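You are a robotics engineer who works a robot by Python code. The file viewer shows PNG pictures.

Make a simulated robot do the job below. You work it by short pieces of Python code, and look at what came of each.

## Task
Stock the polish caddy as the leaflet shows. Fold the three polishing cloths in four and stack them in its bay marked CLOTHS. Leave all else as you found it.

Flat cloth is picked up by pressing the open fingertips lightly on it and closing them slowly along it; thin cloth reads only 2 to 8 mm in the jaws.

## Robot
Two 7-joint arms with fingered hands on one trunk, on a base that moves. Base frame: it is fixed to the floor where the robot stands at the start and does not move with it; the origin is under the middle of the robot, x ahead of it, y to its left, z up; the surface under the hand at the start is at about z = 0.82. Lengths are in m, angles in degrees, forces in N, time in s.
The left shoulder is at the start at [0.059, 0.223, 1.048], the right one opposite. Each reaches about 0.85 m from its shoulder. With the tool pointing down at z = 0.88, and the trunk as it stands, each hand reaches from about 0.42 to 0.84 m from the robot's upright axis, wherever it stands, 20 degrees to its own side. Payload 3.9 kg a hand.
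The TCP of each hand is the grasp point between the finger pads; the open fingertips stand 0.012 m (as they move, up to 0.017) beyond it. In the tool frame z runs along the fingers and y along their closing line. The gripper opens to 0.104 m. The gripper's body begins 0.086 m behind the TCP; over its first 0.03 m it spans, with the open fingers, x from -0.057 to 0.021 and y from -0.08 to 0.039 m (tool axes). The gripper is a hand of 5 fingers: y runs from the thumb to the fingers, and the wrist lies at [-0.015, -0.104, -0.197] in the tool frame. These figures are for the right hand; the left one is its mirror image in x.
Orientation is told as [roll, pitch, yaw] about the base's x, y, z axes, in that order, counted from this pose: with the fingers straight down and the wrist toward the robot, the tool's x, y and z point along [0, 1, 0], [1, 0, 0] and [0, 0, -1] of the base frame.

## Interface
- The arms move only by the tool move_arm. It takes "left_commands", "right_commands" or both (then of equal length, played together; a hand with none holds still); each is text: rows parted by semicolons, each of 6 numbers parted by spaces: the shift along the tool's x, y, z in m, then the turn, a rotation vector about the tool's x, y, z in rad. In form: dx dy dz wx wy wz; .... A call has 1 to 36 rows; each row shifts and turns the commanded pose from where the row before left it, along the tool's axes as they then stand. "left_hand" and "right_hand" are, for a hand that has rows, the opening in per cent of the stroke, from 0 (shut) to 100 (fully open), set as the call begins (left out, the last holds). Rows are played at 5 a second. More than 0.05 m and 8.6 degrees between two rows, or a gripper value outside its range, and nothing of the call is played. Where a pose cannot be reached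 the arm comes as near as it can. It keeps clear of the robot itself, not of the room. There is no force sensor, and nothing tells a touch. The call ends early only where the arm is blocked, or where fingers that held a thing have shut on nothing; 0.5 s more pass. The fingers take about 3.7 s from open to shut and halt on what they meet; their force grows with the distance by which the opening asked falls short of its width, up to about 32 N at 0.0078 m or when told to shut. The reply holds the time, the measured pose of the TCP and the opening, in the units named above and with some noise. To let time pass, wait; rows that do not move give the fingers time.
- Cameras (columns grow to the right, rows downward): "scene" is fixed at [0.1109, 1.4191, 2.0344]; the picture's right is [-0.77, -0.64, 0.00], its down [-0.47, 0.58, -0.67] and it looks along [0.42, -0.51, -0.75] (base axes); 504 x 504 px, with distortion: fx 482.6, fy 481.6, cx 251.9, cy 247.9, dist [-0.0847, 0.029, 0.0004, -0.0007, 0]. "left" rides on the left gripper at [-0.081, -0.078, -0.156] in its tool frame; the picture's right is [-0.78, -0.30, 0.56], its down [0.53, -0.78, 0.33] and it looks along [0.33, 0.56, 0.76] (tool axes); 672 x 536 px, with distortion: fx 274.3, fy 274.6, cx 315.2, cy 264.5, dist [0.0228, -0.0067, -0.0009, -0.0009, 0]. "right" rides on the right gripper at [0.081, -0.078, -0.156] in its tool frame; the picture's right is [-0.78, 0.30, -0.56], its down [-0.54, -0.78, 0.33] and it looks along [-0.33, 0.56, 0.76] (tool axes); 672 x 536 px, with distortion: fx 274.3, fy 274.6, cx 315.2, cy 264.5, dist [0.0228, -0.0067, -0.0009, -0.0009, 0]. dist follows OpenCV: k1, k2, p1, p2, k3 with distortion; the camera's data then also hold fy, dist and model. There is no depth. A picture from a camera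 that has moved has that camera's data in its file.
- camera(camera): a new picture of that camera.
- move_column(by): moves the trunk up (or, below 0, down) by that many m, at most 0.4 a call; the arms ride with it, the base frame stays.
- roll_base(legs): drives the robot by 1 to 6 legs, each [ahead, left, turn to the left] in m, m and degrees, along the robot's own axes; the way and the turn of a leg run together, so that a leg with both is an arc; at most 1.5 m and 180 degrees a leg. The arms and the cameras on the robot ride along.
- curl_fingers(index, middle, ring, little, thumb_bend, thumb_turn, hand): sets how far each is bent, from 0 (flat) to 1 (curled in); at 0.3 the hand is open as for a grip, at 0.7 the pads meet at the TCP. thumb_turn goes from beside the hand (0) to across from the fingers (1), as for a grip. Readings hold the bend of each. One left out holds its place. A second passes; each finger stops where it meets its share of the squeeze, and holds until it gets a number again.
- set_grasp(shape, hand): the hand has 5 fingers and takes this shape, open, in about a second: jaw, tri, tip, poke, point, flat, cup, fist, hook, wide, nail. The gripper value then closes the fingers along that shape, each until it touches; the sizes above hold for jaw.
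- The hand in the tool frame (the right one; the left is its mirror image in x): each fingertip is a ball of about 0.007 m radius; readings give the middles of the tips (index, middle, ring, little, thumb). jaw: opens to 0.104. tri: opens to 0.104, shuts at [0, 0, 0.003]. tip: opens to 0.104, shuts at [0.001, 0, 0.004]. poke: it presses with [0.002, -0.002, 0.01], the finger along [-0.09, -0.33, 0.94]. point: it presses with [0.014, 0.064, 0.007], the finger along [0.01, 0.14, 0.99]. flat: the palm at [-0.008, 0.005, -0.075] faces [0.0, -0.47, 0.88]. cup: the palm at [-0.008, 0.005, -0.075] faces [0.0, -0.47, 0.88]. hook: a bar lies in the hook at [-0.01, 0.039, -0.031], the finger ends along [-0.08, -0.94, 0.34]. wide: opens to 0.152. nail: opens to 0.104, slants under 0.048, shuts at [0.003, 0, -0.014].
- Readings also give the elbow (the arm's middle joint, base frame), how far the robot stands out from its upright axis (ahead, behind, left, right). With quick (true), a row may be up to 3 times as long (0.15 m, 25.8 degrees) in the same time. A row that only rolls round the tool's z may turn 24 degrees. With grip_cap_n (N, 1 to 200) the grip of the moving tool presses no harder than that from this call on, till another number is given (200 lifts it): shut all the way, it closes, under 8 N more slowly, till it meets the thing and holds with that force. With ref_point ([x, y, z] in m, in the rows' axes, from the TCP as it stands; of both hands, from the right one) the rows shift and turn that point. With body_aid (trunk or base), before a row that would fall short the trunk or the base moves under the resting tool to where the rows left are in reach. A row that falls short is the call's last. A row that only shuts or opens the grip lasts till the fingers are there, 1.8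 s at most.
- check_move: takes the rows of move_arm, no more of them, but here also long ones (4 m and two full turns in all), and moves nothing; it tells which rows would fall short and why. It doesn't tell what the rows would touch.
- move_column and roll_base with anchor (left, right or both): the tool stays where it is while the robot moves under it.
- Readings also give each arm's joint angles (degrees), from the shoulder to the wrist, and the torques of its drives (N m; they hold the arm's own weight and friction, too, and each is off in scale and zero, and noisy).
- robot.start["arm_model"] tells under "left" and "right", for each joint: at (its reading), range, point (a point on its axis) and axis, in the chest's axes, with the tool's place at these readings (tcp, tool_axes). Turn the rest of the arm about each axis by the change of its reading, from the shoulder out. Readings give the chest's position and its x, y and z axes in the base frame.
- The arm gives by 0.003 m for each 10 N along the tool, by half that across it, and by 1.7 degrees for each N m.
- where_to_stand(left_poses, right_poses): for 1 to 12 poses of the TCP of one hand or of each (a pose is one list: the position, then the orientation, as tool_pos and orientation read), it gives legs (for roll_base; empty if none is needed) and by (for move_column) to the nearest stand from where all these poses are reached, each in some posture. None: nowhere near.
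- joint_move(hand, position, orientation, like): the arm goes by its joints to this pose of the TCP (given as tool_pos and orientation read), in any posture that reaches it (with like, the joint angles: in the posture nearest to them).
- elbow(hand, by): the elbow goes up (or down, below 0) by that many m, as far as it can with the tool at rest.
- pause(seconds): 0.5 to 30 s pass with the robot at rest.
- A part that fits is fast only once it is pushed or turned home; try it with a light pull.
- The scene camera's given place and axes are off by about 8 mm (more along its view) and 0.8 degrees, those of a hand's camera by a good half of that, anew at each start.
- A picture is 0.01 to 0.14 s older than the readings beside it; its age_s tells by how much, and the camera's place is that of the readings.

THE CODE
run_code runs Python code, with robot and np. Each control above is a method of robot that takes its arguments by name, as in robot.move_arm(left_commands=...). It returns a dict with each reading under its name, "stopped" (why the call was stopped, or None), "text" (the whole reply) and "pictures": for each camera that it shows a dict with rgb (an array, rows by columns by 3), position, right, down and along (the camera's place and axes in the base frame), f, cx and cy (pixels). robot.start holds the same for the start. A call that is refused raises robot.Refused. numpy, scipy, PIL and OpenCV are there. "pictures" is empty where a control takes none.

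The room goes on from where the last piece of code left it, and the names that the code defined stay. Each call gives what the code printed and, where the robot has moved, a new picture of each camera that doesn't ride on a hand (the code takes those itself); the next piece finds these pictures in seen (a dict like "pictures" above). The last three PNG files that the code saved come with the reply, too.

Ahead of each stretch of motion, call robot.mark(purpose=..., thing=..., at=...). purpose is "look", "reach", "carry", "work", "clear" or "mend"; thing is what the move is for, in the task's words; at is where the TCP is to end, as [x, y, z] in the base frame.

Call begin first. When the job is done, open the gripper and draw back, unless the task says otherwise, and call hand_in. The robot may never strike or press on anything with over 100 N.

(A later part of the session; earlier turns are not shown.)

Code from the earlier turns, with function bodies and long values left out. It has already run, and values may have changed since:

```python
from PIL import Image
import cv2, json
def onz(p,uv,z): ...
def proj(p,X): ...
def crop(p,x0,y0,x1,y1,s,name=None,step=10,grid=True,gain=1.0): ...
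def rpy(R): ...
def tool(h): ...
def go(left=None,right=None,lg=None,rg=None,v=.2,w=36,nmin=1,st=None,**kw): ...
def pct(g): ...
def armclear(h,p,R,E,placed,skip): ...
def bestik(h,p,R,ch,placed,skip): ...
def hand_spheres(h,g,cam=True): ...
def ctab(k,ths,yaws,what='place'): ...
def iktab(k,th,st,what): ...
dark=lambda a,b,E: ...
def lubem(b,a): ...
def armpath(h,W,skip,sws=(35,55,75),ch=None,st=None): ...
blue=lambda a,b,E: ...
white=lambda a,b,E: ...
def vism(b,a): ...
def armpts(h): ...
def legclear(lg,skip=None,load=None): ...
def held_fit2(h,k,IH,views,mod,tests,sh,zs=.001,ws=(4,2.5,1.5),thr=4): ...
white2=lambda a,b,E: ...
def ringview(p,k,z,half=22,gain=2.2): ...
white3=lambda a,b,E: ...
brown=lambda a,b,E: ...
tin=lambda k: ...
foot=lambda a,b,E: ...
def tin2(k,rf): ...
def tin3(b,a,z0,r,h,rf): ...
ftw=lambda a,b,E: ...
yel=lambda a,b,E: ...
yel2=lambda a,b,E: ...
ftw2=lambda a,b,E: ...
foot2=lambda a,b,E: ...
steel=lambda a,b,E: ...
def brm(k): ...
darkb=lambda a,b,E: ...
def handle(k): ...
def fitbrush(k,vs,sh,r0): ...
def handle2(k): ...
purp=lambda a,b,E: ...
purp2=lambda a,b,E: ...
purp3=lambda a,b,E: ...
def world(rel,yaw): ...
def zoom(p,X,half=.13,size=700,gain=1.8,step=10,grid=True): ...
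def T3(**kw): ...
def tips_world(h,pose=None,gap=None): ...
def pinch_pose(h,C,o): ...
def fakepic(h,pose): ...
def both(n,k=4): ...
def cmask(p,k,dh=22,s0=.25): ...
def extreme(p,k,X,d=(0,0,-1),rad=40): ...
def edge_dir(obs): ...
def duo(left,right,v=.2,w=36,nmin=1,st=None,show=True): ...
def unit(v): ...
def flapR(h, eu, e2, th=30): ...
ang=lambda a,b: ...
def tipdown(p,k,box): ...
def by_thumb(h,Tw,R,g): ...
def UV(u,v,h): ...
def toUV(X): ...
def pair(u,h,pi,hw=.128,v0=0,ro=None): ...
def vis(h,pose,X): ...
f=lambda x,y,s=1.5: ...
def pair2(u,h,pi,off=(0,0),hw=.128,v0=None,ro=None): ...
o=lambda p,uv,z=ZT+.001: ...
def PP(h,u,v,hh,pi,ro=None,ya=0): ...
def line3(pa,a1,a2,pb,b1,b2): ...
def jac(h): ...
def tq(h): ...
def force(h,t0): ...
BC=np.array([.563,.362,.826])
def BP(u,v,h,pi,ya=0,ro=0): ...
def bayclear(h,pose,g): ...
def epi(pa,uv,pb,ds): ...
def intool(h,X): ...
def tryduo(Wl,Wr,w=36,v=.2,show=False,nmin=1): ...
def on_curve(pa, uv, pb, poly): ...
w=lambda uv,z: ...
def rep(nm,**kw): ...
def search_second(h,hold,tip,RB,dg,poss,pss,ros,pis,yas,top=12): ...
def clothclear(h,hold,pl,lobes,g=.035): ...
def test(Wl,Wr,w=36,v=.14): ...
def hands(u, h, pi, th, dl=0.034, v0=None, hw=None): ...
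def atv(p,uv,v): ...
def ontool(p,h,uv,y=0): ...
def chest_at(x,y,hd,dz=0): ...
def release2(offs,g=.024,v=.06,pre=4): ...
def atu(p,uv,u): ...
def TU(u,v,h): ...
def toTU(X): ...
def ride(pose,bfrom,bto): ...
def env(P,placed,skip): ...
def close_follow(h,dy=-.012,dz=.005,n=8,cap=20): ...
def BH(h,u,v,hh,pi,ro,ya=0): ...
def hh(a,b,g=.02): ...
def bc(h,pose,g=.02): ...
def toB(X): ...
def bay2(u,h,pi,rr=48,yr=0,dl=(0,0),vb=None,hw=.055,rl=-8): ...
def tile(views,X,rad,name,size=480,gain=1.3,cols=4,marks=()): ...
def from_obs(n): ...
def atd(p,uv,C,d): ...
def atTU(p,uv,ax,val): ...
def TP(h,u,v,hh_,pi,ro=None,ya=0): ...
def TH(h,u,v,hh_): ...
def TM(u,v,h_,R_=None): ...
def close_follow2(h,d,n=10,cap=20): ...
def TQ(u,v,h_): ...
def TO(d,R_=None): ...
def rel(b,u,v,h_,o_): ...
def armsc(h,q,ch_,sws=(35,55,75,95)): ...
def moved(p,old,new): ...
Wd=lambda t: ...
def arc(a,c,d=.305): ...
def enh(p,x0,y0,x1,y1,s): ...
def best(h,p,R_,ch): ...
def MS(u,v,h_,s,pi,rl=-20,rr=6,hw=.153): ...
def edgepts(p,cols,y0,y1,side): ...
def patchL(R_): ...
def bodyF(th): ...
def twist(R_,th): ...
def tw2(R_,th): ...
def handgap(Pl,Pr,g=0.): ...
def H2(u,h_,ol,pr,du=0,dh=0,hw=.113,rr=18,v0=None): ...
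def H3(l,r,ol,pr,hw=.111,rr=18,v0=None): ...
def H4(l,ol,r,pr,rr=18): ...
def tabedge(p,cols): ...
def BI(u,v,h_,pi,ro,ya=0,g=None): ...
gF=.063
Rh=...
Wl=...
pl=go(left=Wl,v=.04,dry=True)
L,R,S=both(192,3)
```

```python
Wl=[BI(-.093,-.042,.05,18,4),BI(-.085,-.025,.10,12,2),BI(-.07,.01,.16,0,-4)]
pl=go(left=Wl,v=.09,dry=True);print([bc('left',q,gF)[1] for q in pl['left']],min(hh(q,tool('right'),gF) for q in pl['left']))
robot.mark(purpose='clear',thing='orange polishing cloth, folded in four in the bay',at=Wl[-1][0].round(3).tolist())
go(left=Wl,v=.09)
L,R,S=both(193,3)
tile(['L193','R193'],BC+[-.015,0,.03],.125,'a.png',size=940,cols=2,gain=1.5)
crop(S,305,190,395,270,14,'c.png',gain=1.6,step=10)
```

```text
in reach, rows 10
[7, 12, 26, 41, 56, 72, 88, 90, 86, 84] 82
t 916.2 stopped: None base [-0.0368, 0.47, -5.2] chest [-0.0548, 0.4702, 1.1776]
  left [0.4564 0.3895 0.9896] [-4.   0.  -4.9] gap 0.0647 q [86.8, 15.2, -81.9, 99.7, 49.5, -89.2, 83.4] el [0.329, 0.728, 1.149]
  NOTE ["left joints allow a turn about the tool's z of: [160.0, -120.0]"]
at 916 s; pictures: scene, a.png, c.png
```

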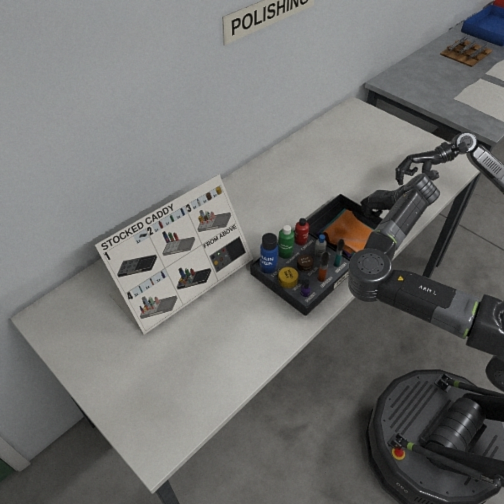

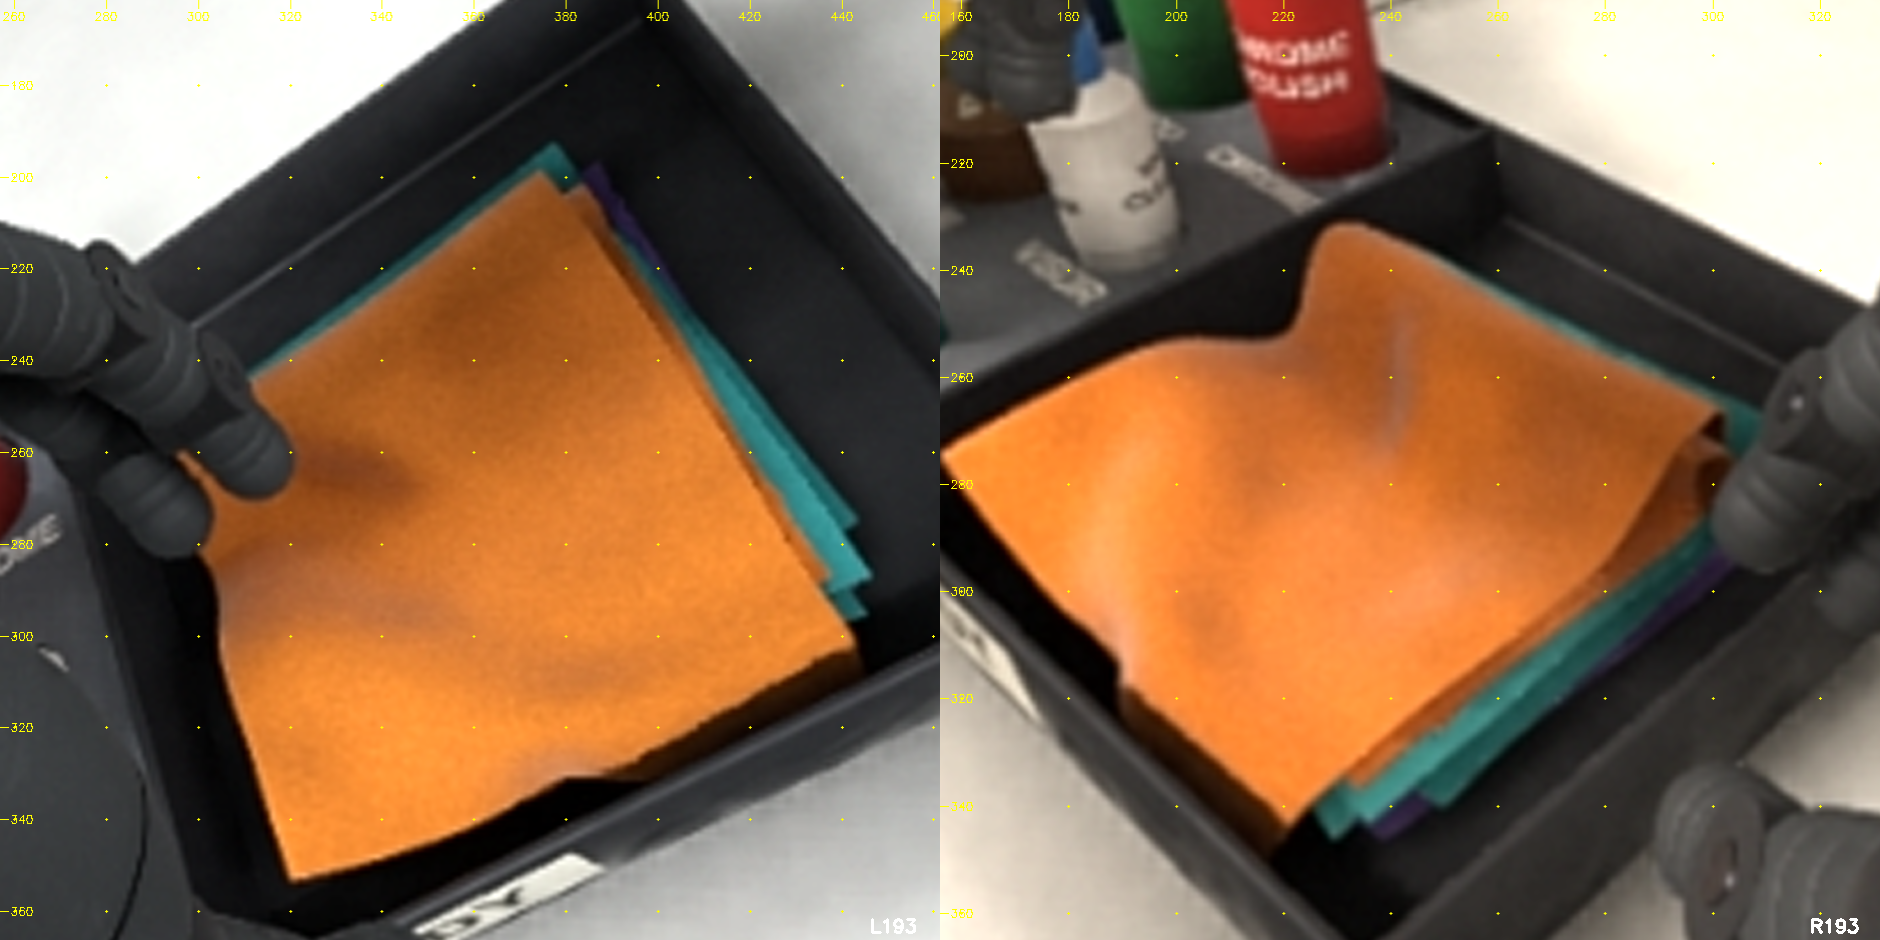

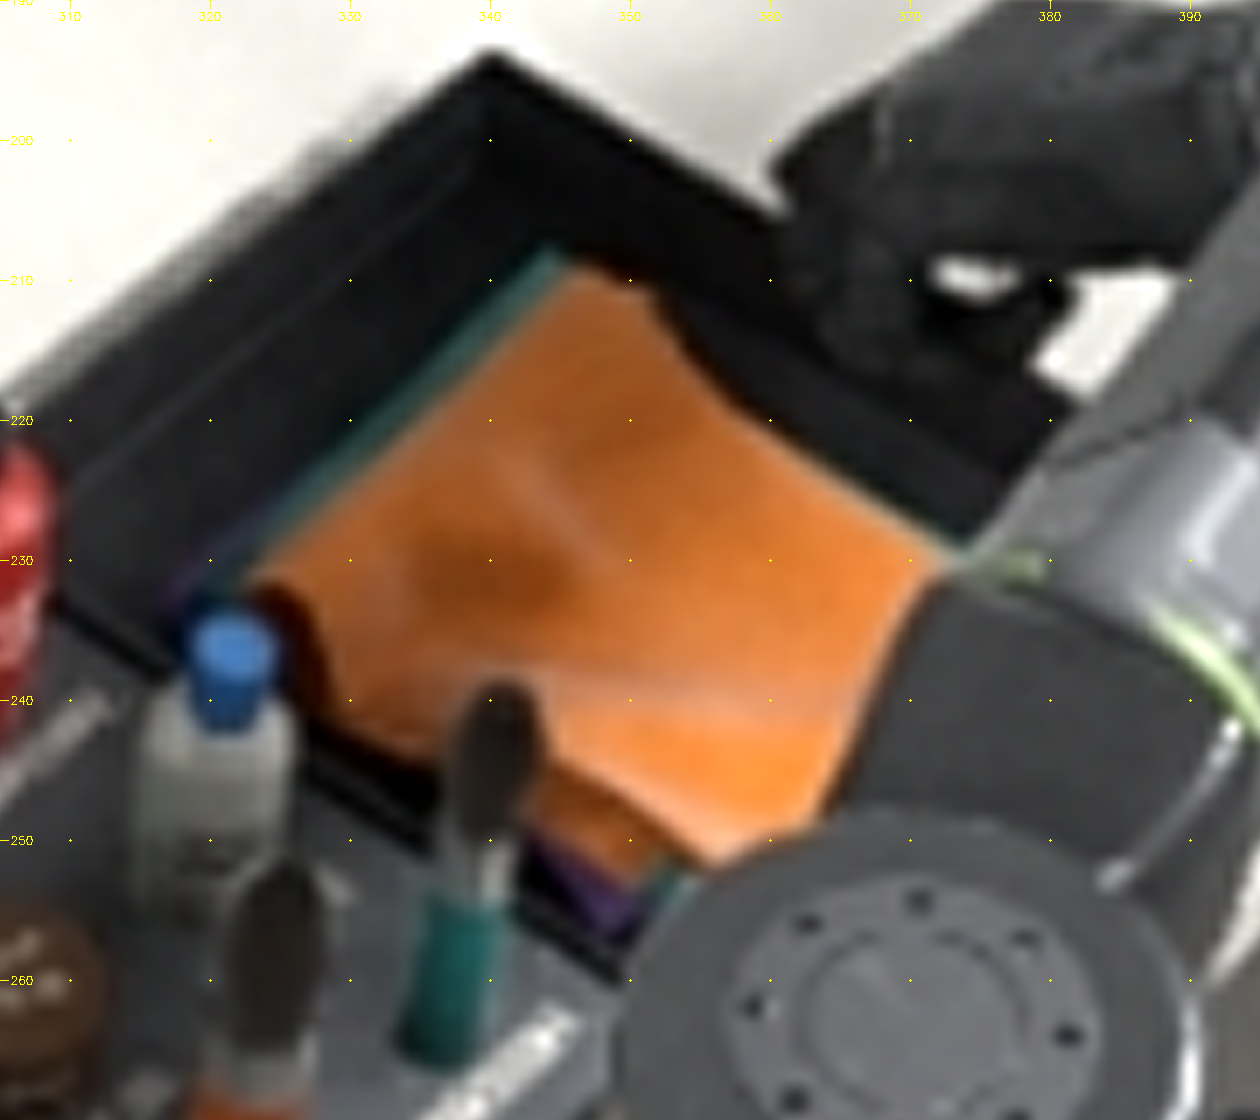

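```python
L,R,S=both(194,3)
print(L['rgb'].shape)
```

```text
(536, 672, 3)
at 916 s; pictures: none, as the robot has not moved
```

```python
Image.fromarray(np.hstack([L['rgb'],R['rgb']])).save('a.png')
tile(['L194','R194','S194'],BC+[0,0,.02],.16,'b.png',size=700,cols=3,gain=1.2)
```

```text
at 916 s; pictures: a.png
```

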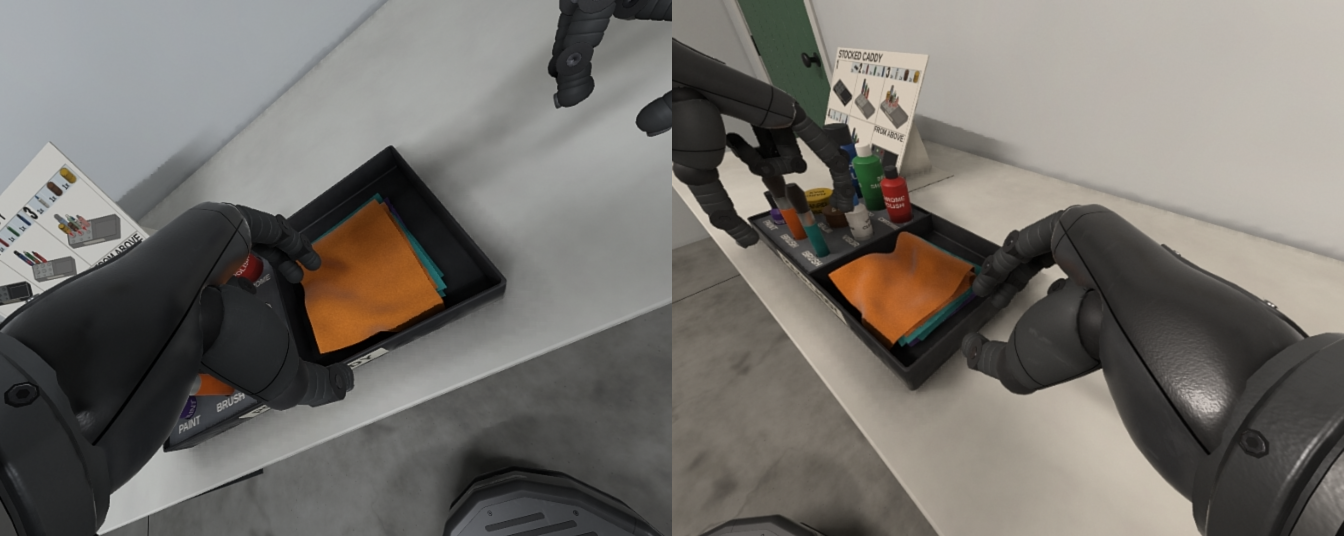

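```python
a=crop(L,280,170,480,380,4,None,step=20,gain=1.4)
b=crop(R,140,200,340,380,4,None,step=20,gain=1.4)
Image.fromarray(a).save('c1.png');Image.fromarray(b).save('c2.png')
```

```text
at 916 s; pictures: c1.png, c2.png
```

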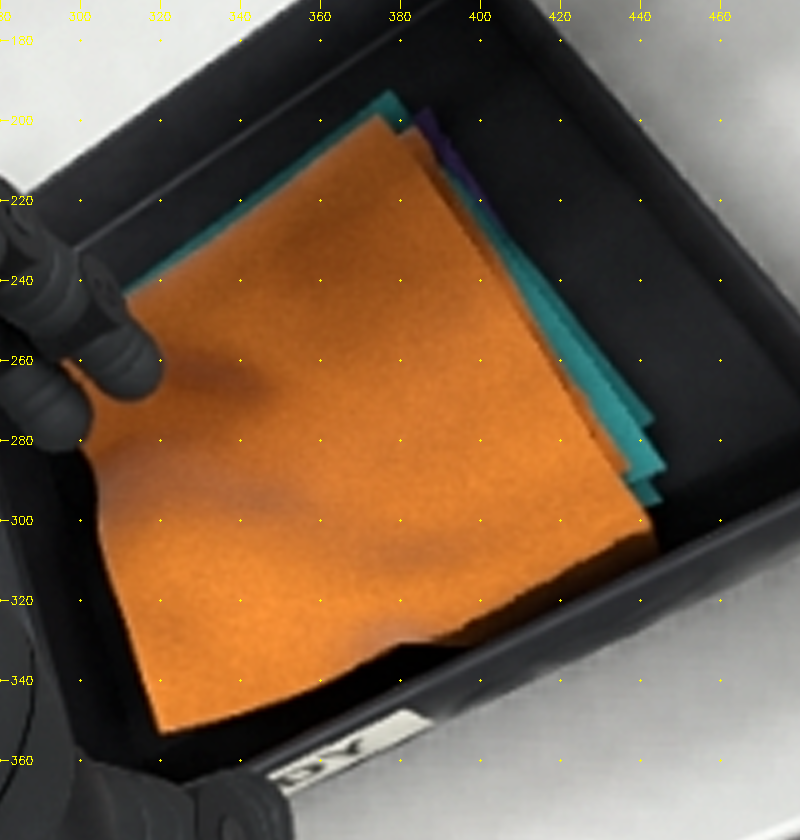

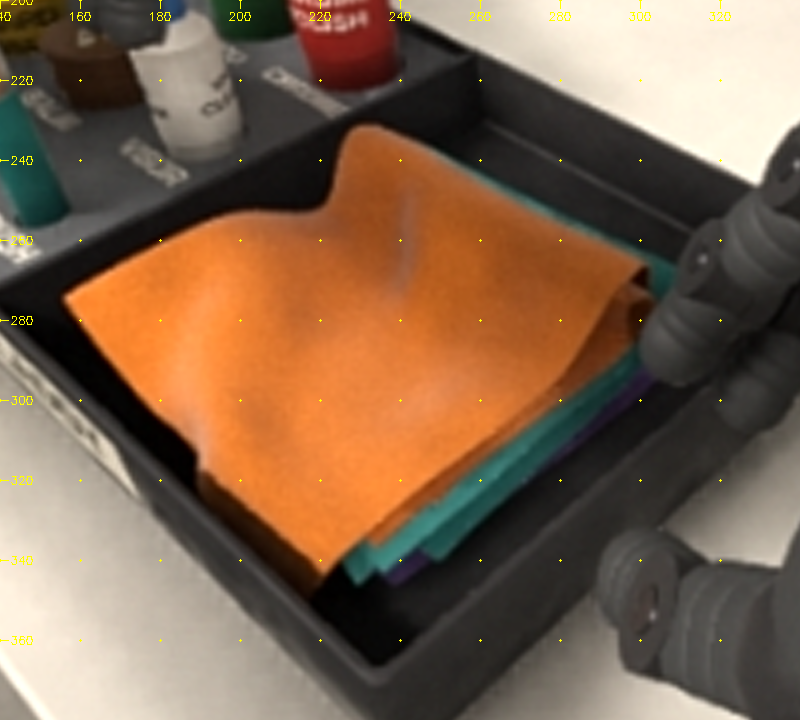

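```python
for nm,l,r in [('top right crease',(442,301),(221,343)),('tip',(445,309),(217,350)),('lower corner',(436.5,288),(233,335.5)),('top left',(320,353.5),(156,274.5)),('fold right top',(375,198.5),(301,265)),('mid hem',(380,330.5),(190,317)),('teal a',(446.5,287),(235,343)),('teal b',(445,295),(229,346)),('teal c',(443.5,275),(250,340))]:
    print(nm, toB(T3(L194=l,R194=r)))
print(np.array([toB(onz(R,np.array([217.,350]),z)) for z in (0.83,0.835,.84,.845,.85)]))
```

```text
[0.4622 0.312  0.8421] [[0.1, 0.2], [0.1, -0.2]]
top right crease [-0.0961 -0.0586  0.0161]
[0.456  0.3142 0.8338] [[0.2, 0.3], [0.2, -0.2]]
tip [-0.1025 -0.0569  0.0078]
[0.4769 0.3082 0.8426] [[-0.1, -0.1], [-0.1, 0.1]]
lower corner [-0.0811 -0.0611  0.0166]
[0.4746 0.4493 0.8697] [[0.1, 0.3], [0.2, -0.2]]
top left [-0.0956  0.0793  0.0437]
[0.6026 0.3007 0.8713] [[-0.0, -0.1], [-0.0, 0.0]]
fold right top [ 0.0448 -0.0576  0.0453]
[0.4712 0.3857 0.8314] [[1.2, 1.9], [1.4, -1.4]]
mid hem [-0.0935  0.0156  0.0054]
[0.4723 0.2997 0.8407] [[0.2, 0.3], [0.2, -0.3]]
teal a [-0.0849 -0.07    0.0147]
[0.4674 0.3056 0.8359] [[0.3, 0.5], [0.4, -0.4]]
teal b [-0.0904 -0.0646  0.0099]
[0.4883 0.2932 0.8326] [[-0.0, -0.0], [-0.0, 0.0]]
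teal c [-0.0684 -0.075   0.0066]
[[-0.1019 -0.0542  0.004 ]
 [-0.1031 -0.0579  0.009 ]
 [-0.1042 -0.0615  0.014 ]
 [-0.1054 -0.0651  0.019 ]
 [-0.1066 -0.0687  0.024 ]]
at 916 s; pictures: none, as the robot has not moved
```

```python
print(tool('left')[0],rpy(tool('left')[1]),tool('right')[0],rpy(tool('right')[1]))
```

```text
[0.4564 0.3895 0.9896] [-4.0363  0.0424 -4.9322] [0.4667 0.1827 0.9787] [ 39.7644 -14.1756  17.2401]
at 916 s; pictures: none, as the robot has not moved
```

```python
Wl=[([0.425,0.385,1.07],[-4,-8,-5])];Wr=[([0.42,0.14,1.05],[25,-14,10])]
robot.mark(purpose='clear',thing='polishing cloths in the caddy',at=[0.425,0.385,1.07])
try:
    r=go(left=Wl,right=Wr,lg=100,rg=100,v=.08,nmin=7)
except Exception as e: print(e)
L,R,S=both(195,3)
Image.fromarray(np.hstack([L['rgb'],R['rgb']])).save('a.png')
```

```text
t 918.2 stopped: None base [-0.0368, 0.47, -5.2] chest [-0.0554, 0.4697, 1.1773]
  left [0.4254 0.3854 1.07  ] [-4.1 -7.8 -4.8] gap 0.0967 q [94.1, 14.1, -78.3, 108.4, 50.1, -98.1, 88.6] el [0.33, 0.722, 1.192]
  right [0.4201 0.1397 1.0497] [ 25.2 -14.2   9.9] gap 0.0987 q [32.3, 57.9, -6.3, 108.4, 83.5, -68.3, 14.9] el [0.043, -0.039, 1.034]
  NOTE ["left joints allow a turn about the tool's z of: [230.0, -110.0]", "right joints allow a turn about the tool's z of: [170.0, -170.0]"]
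at 921 s; pictures: scene, a.png
```

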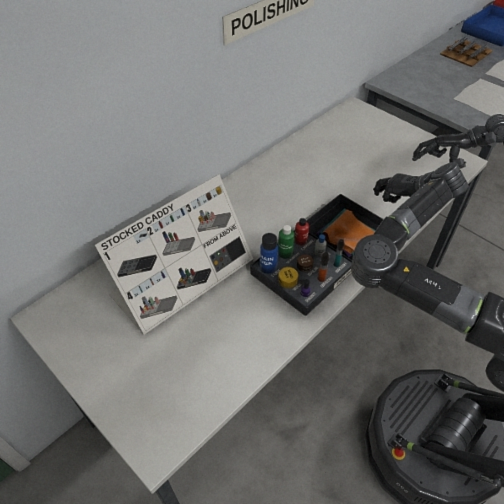

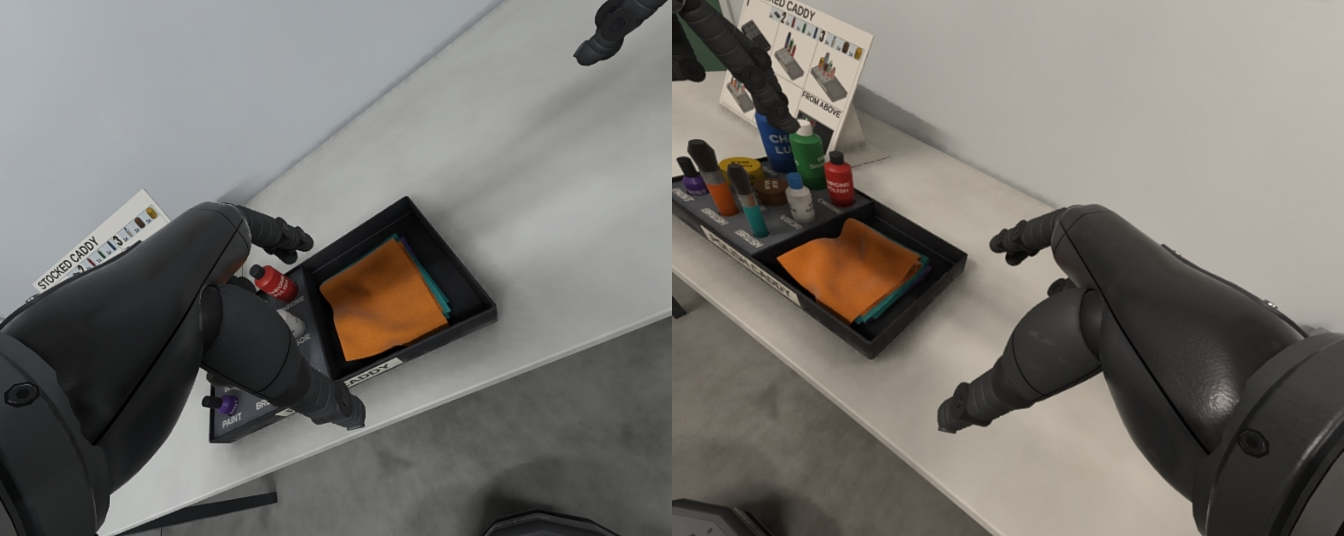

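```python
crop(S,90,165,390,345,4,'c1.png',grid=False,gain=1.3)
crop(R,0,90,310,370,3.2,'c2.png',grid=False,gain=1.4)
crop(robot.start['pictures']['scene'] if 'pictures' in robot.start else robot.start['scene'],0,0,504,504,2,'c3.png',grid=False,gain=1.2)
```

```text
at 921 s; pictures: c1.png, c2.png, c3.png
```

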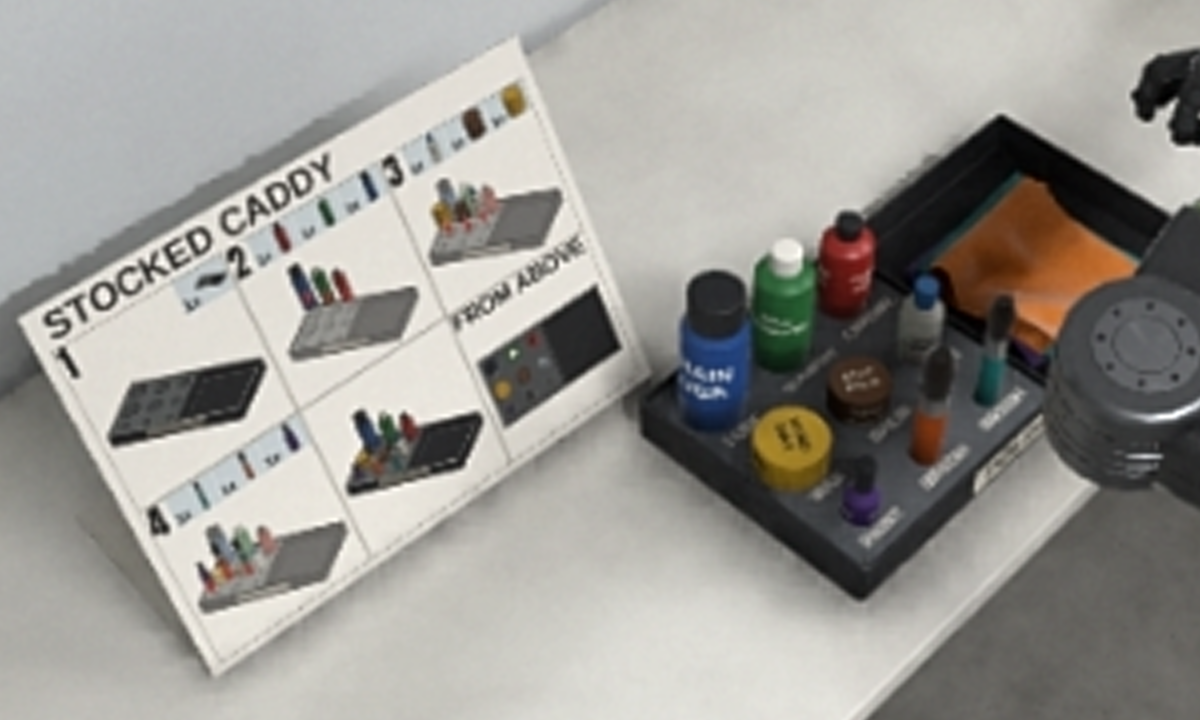

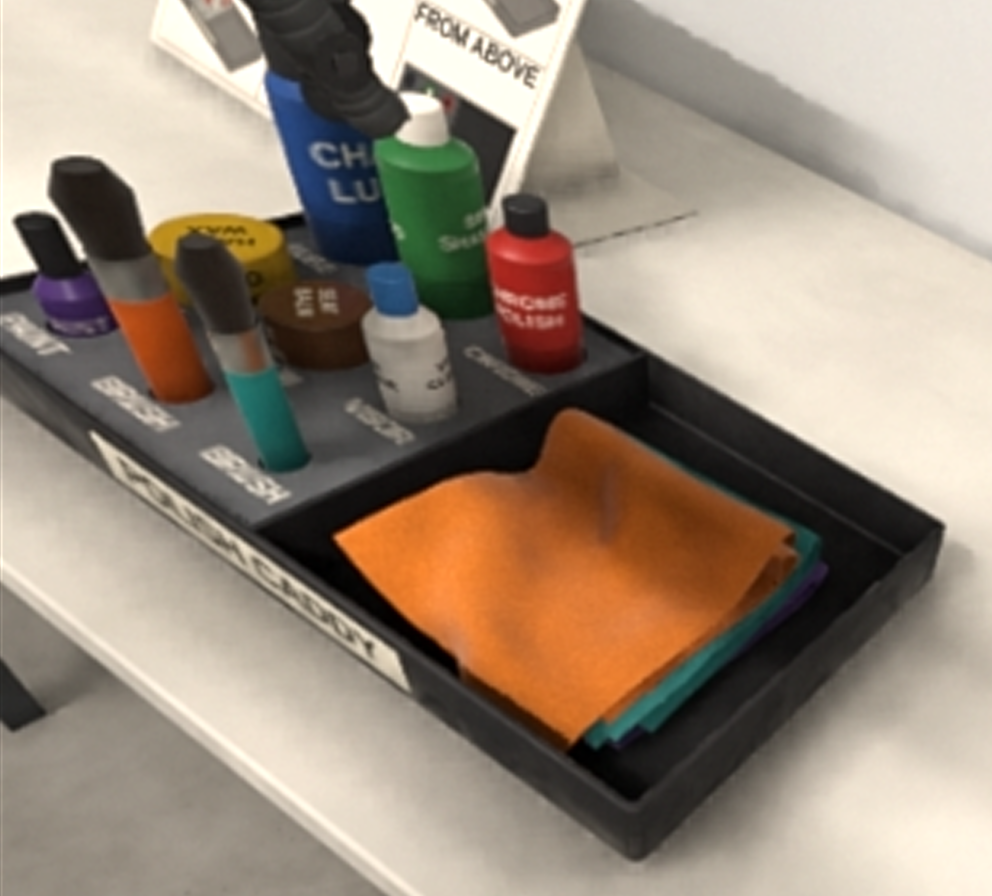

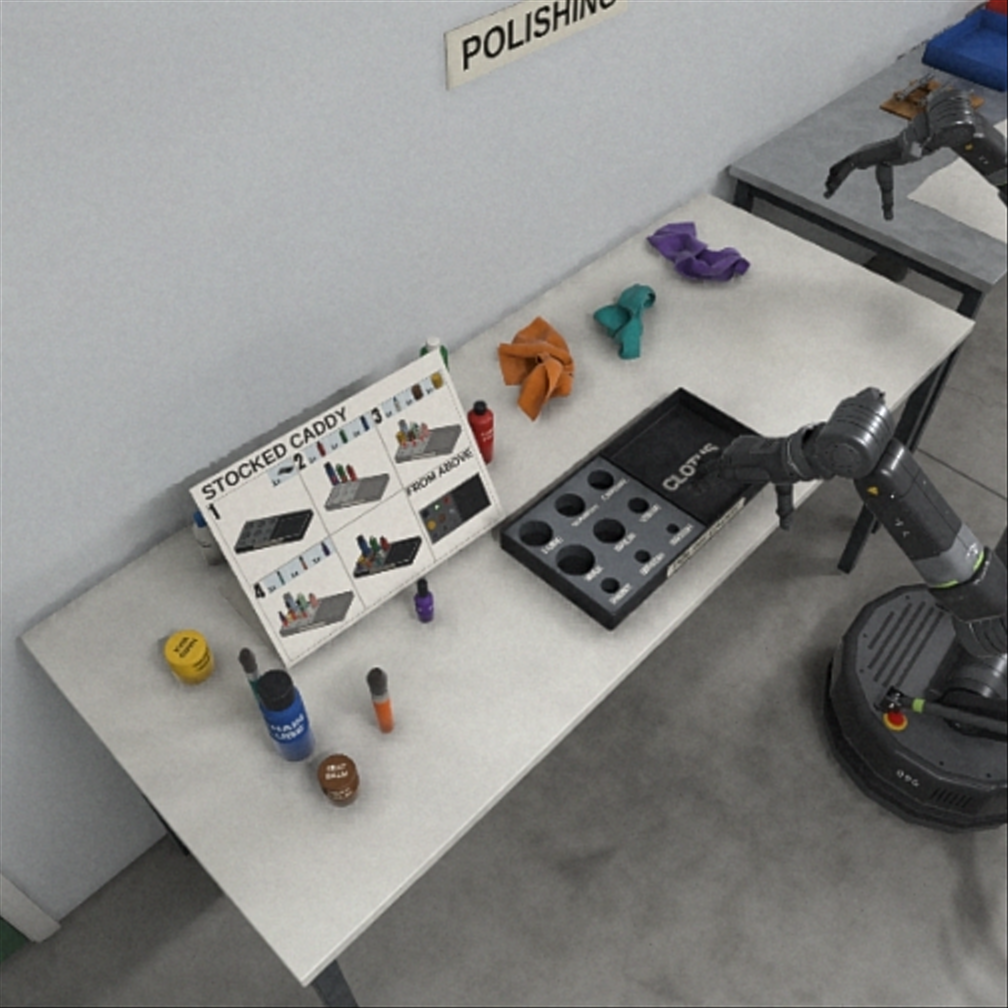

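Request:
hand_in()

```text
Handed in.
```

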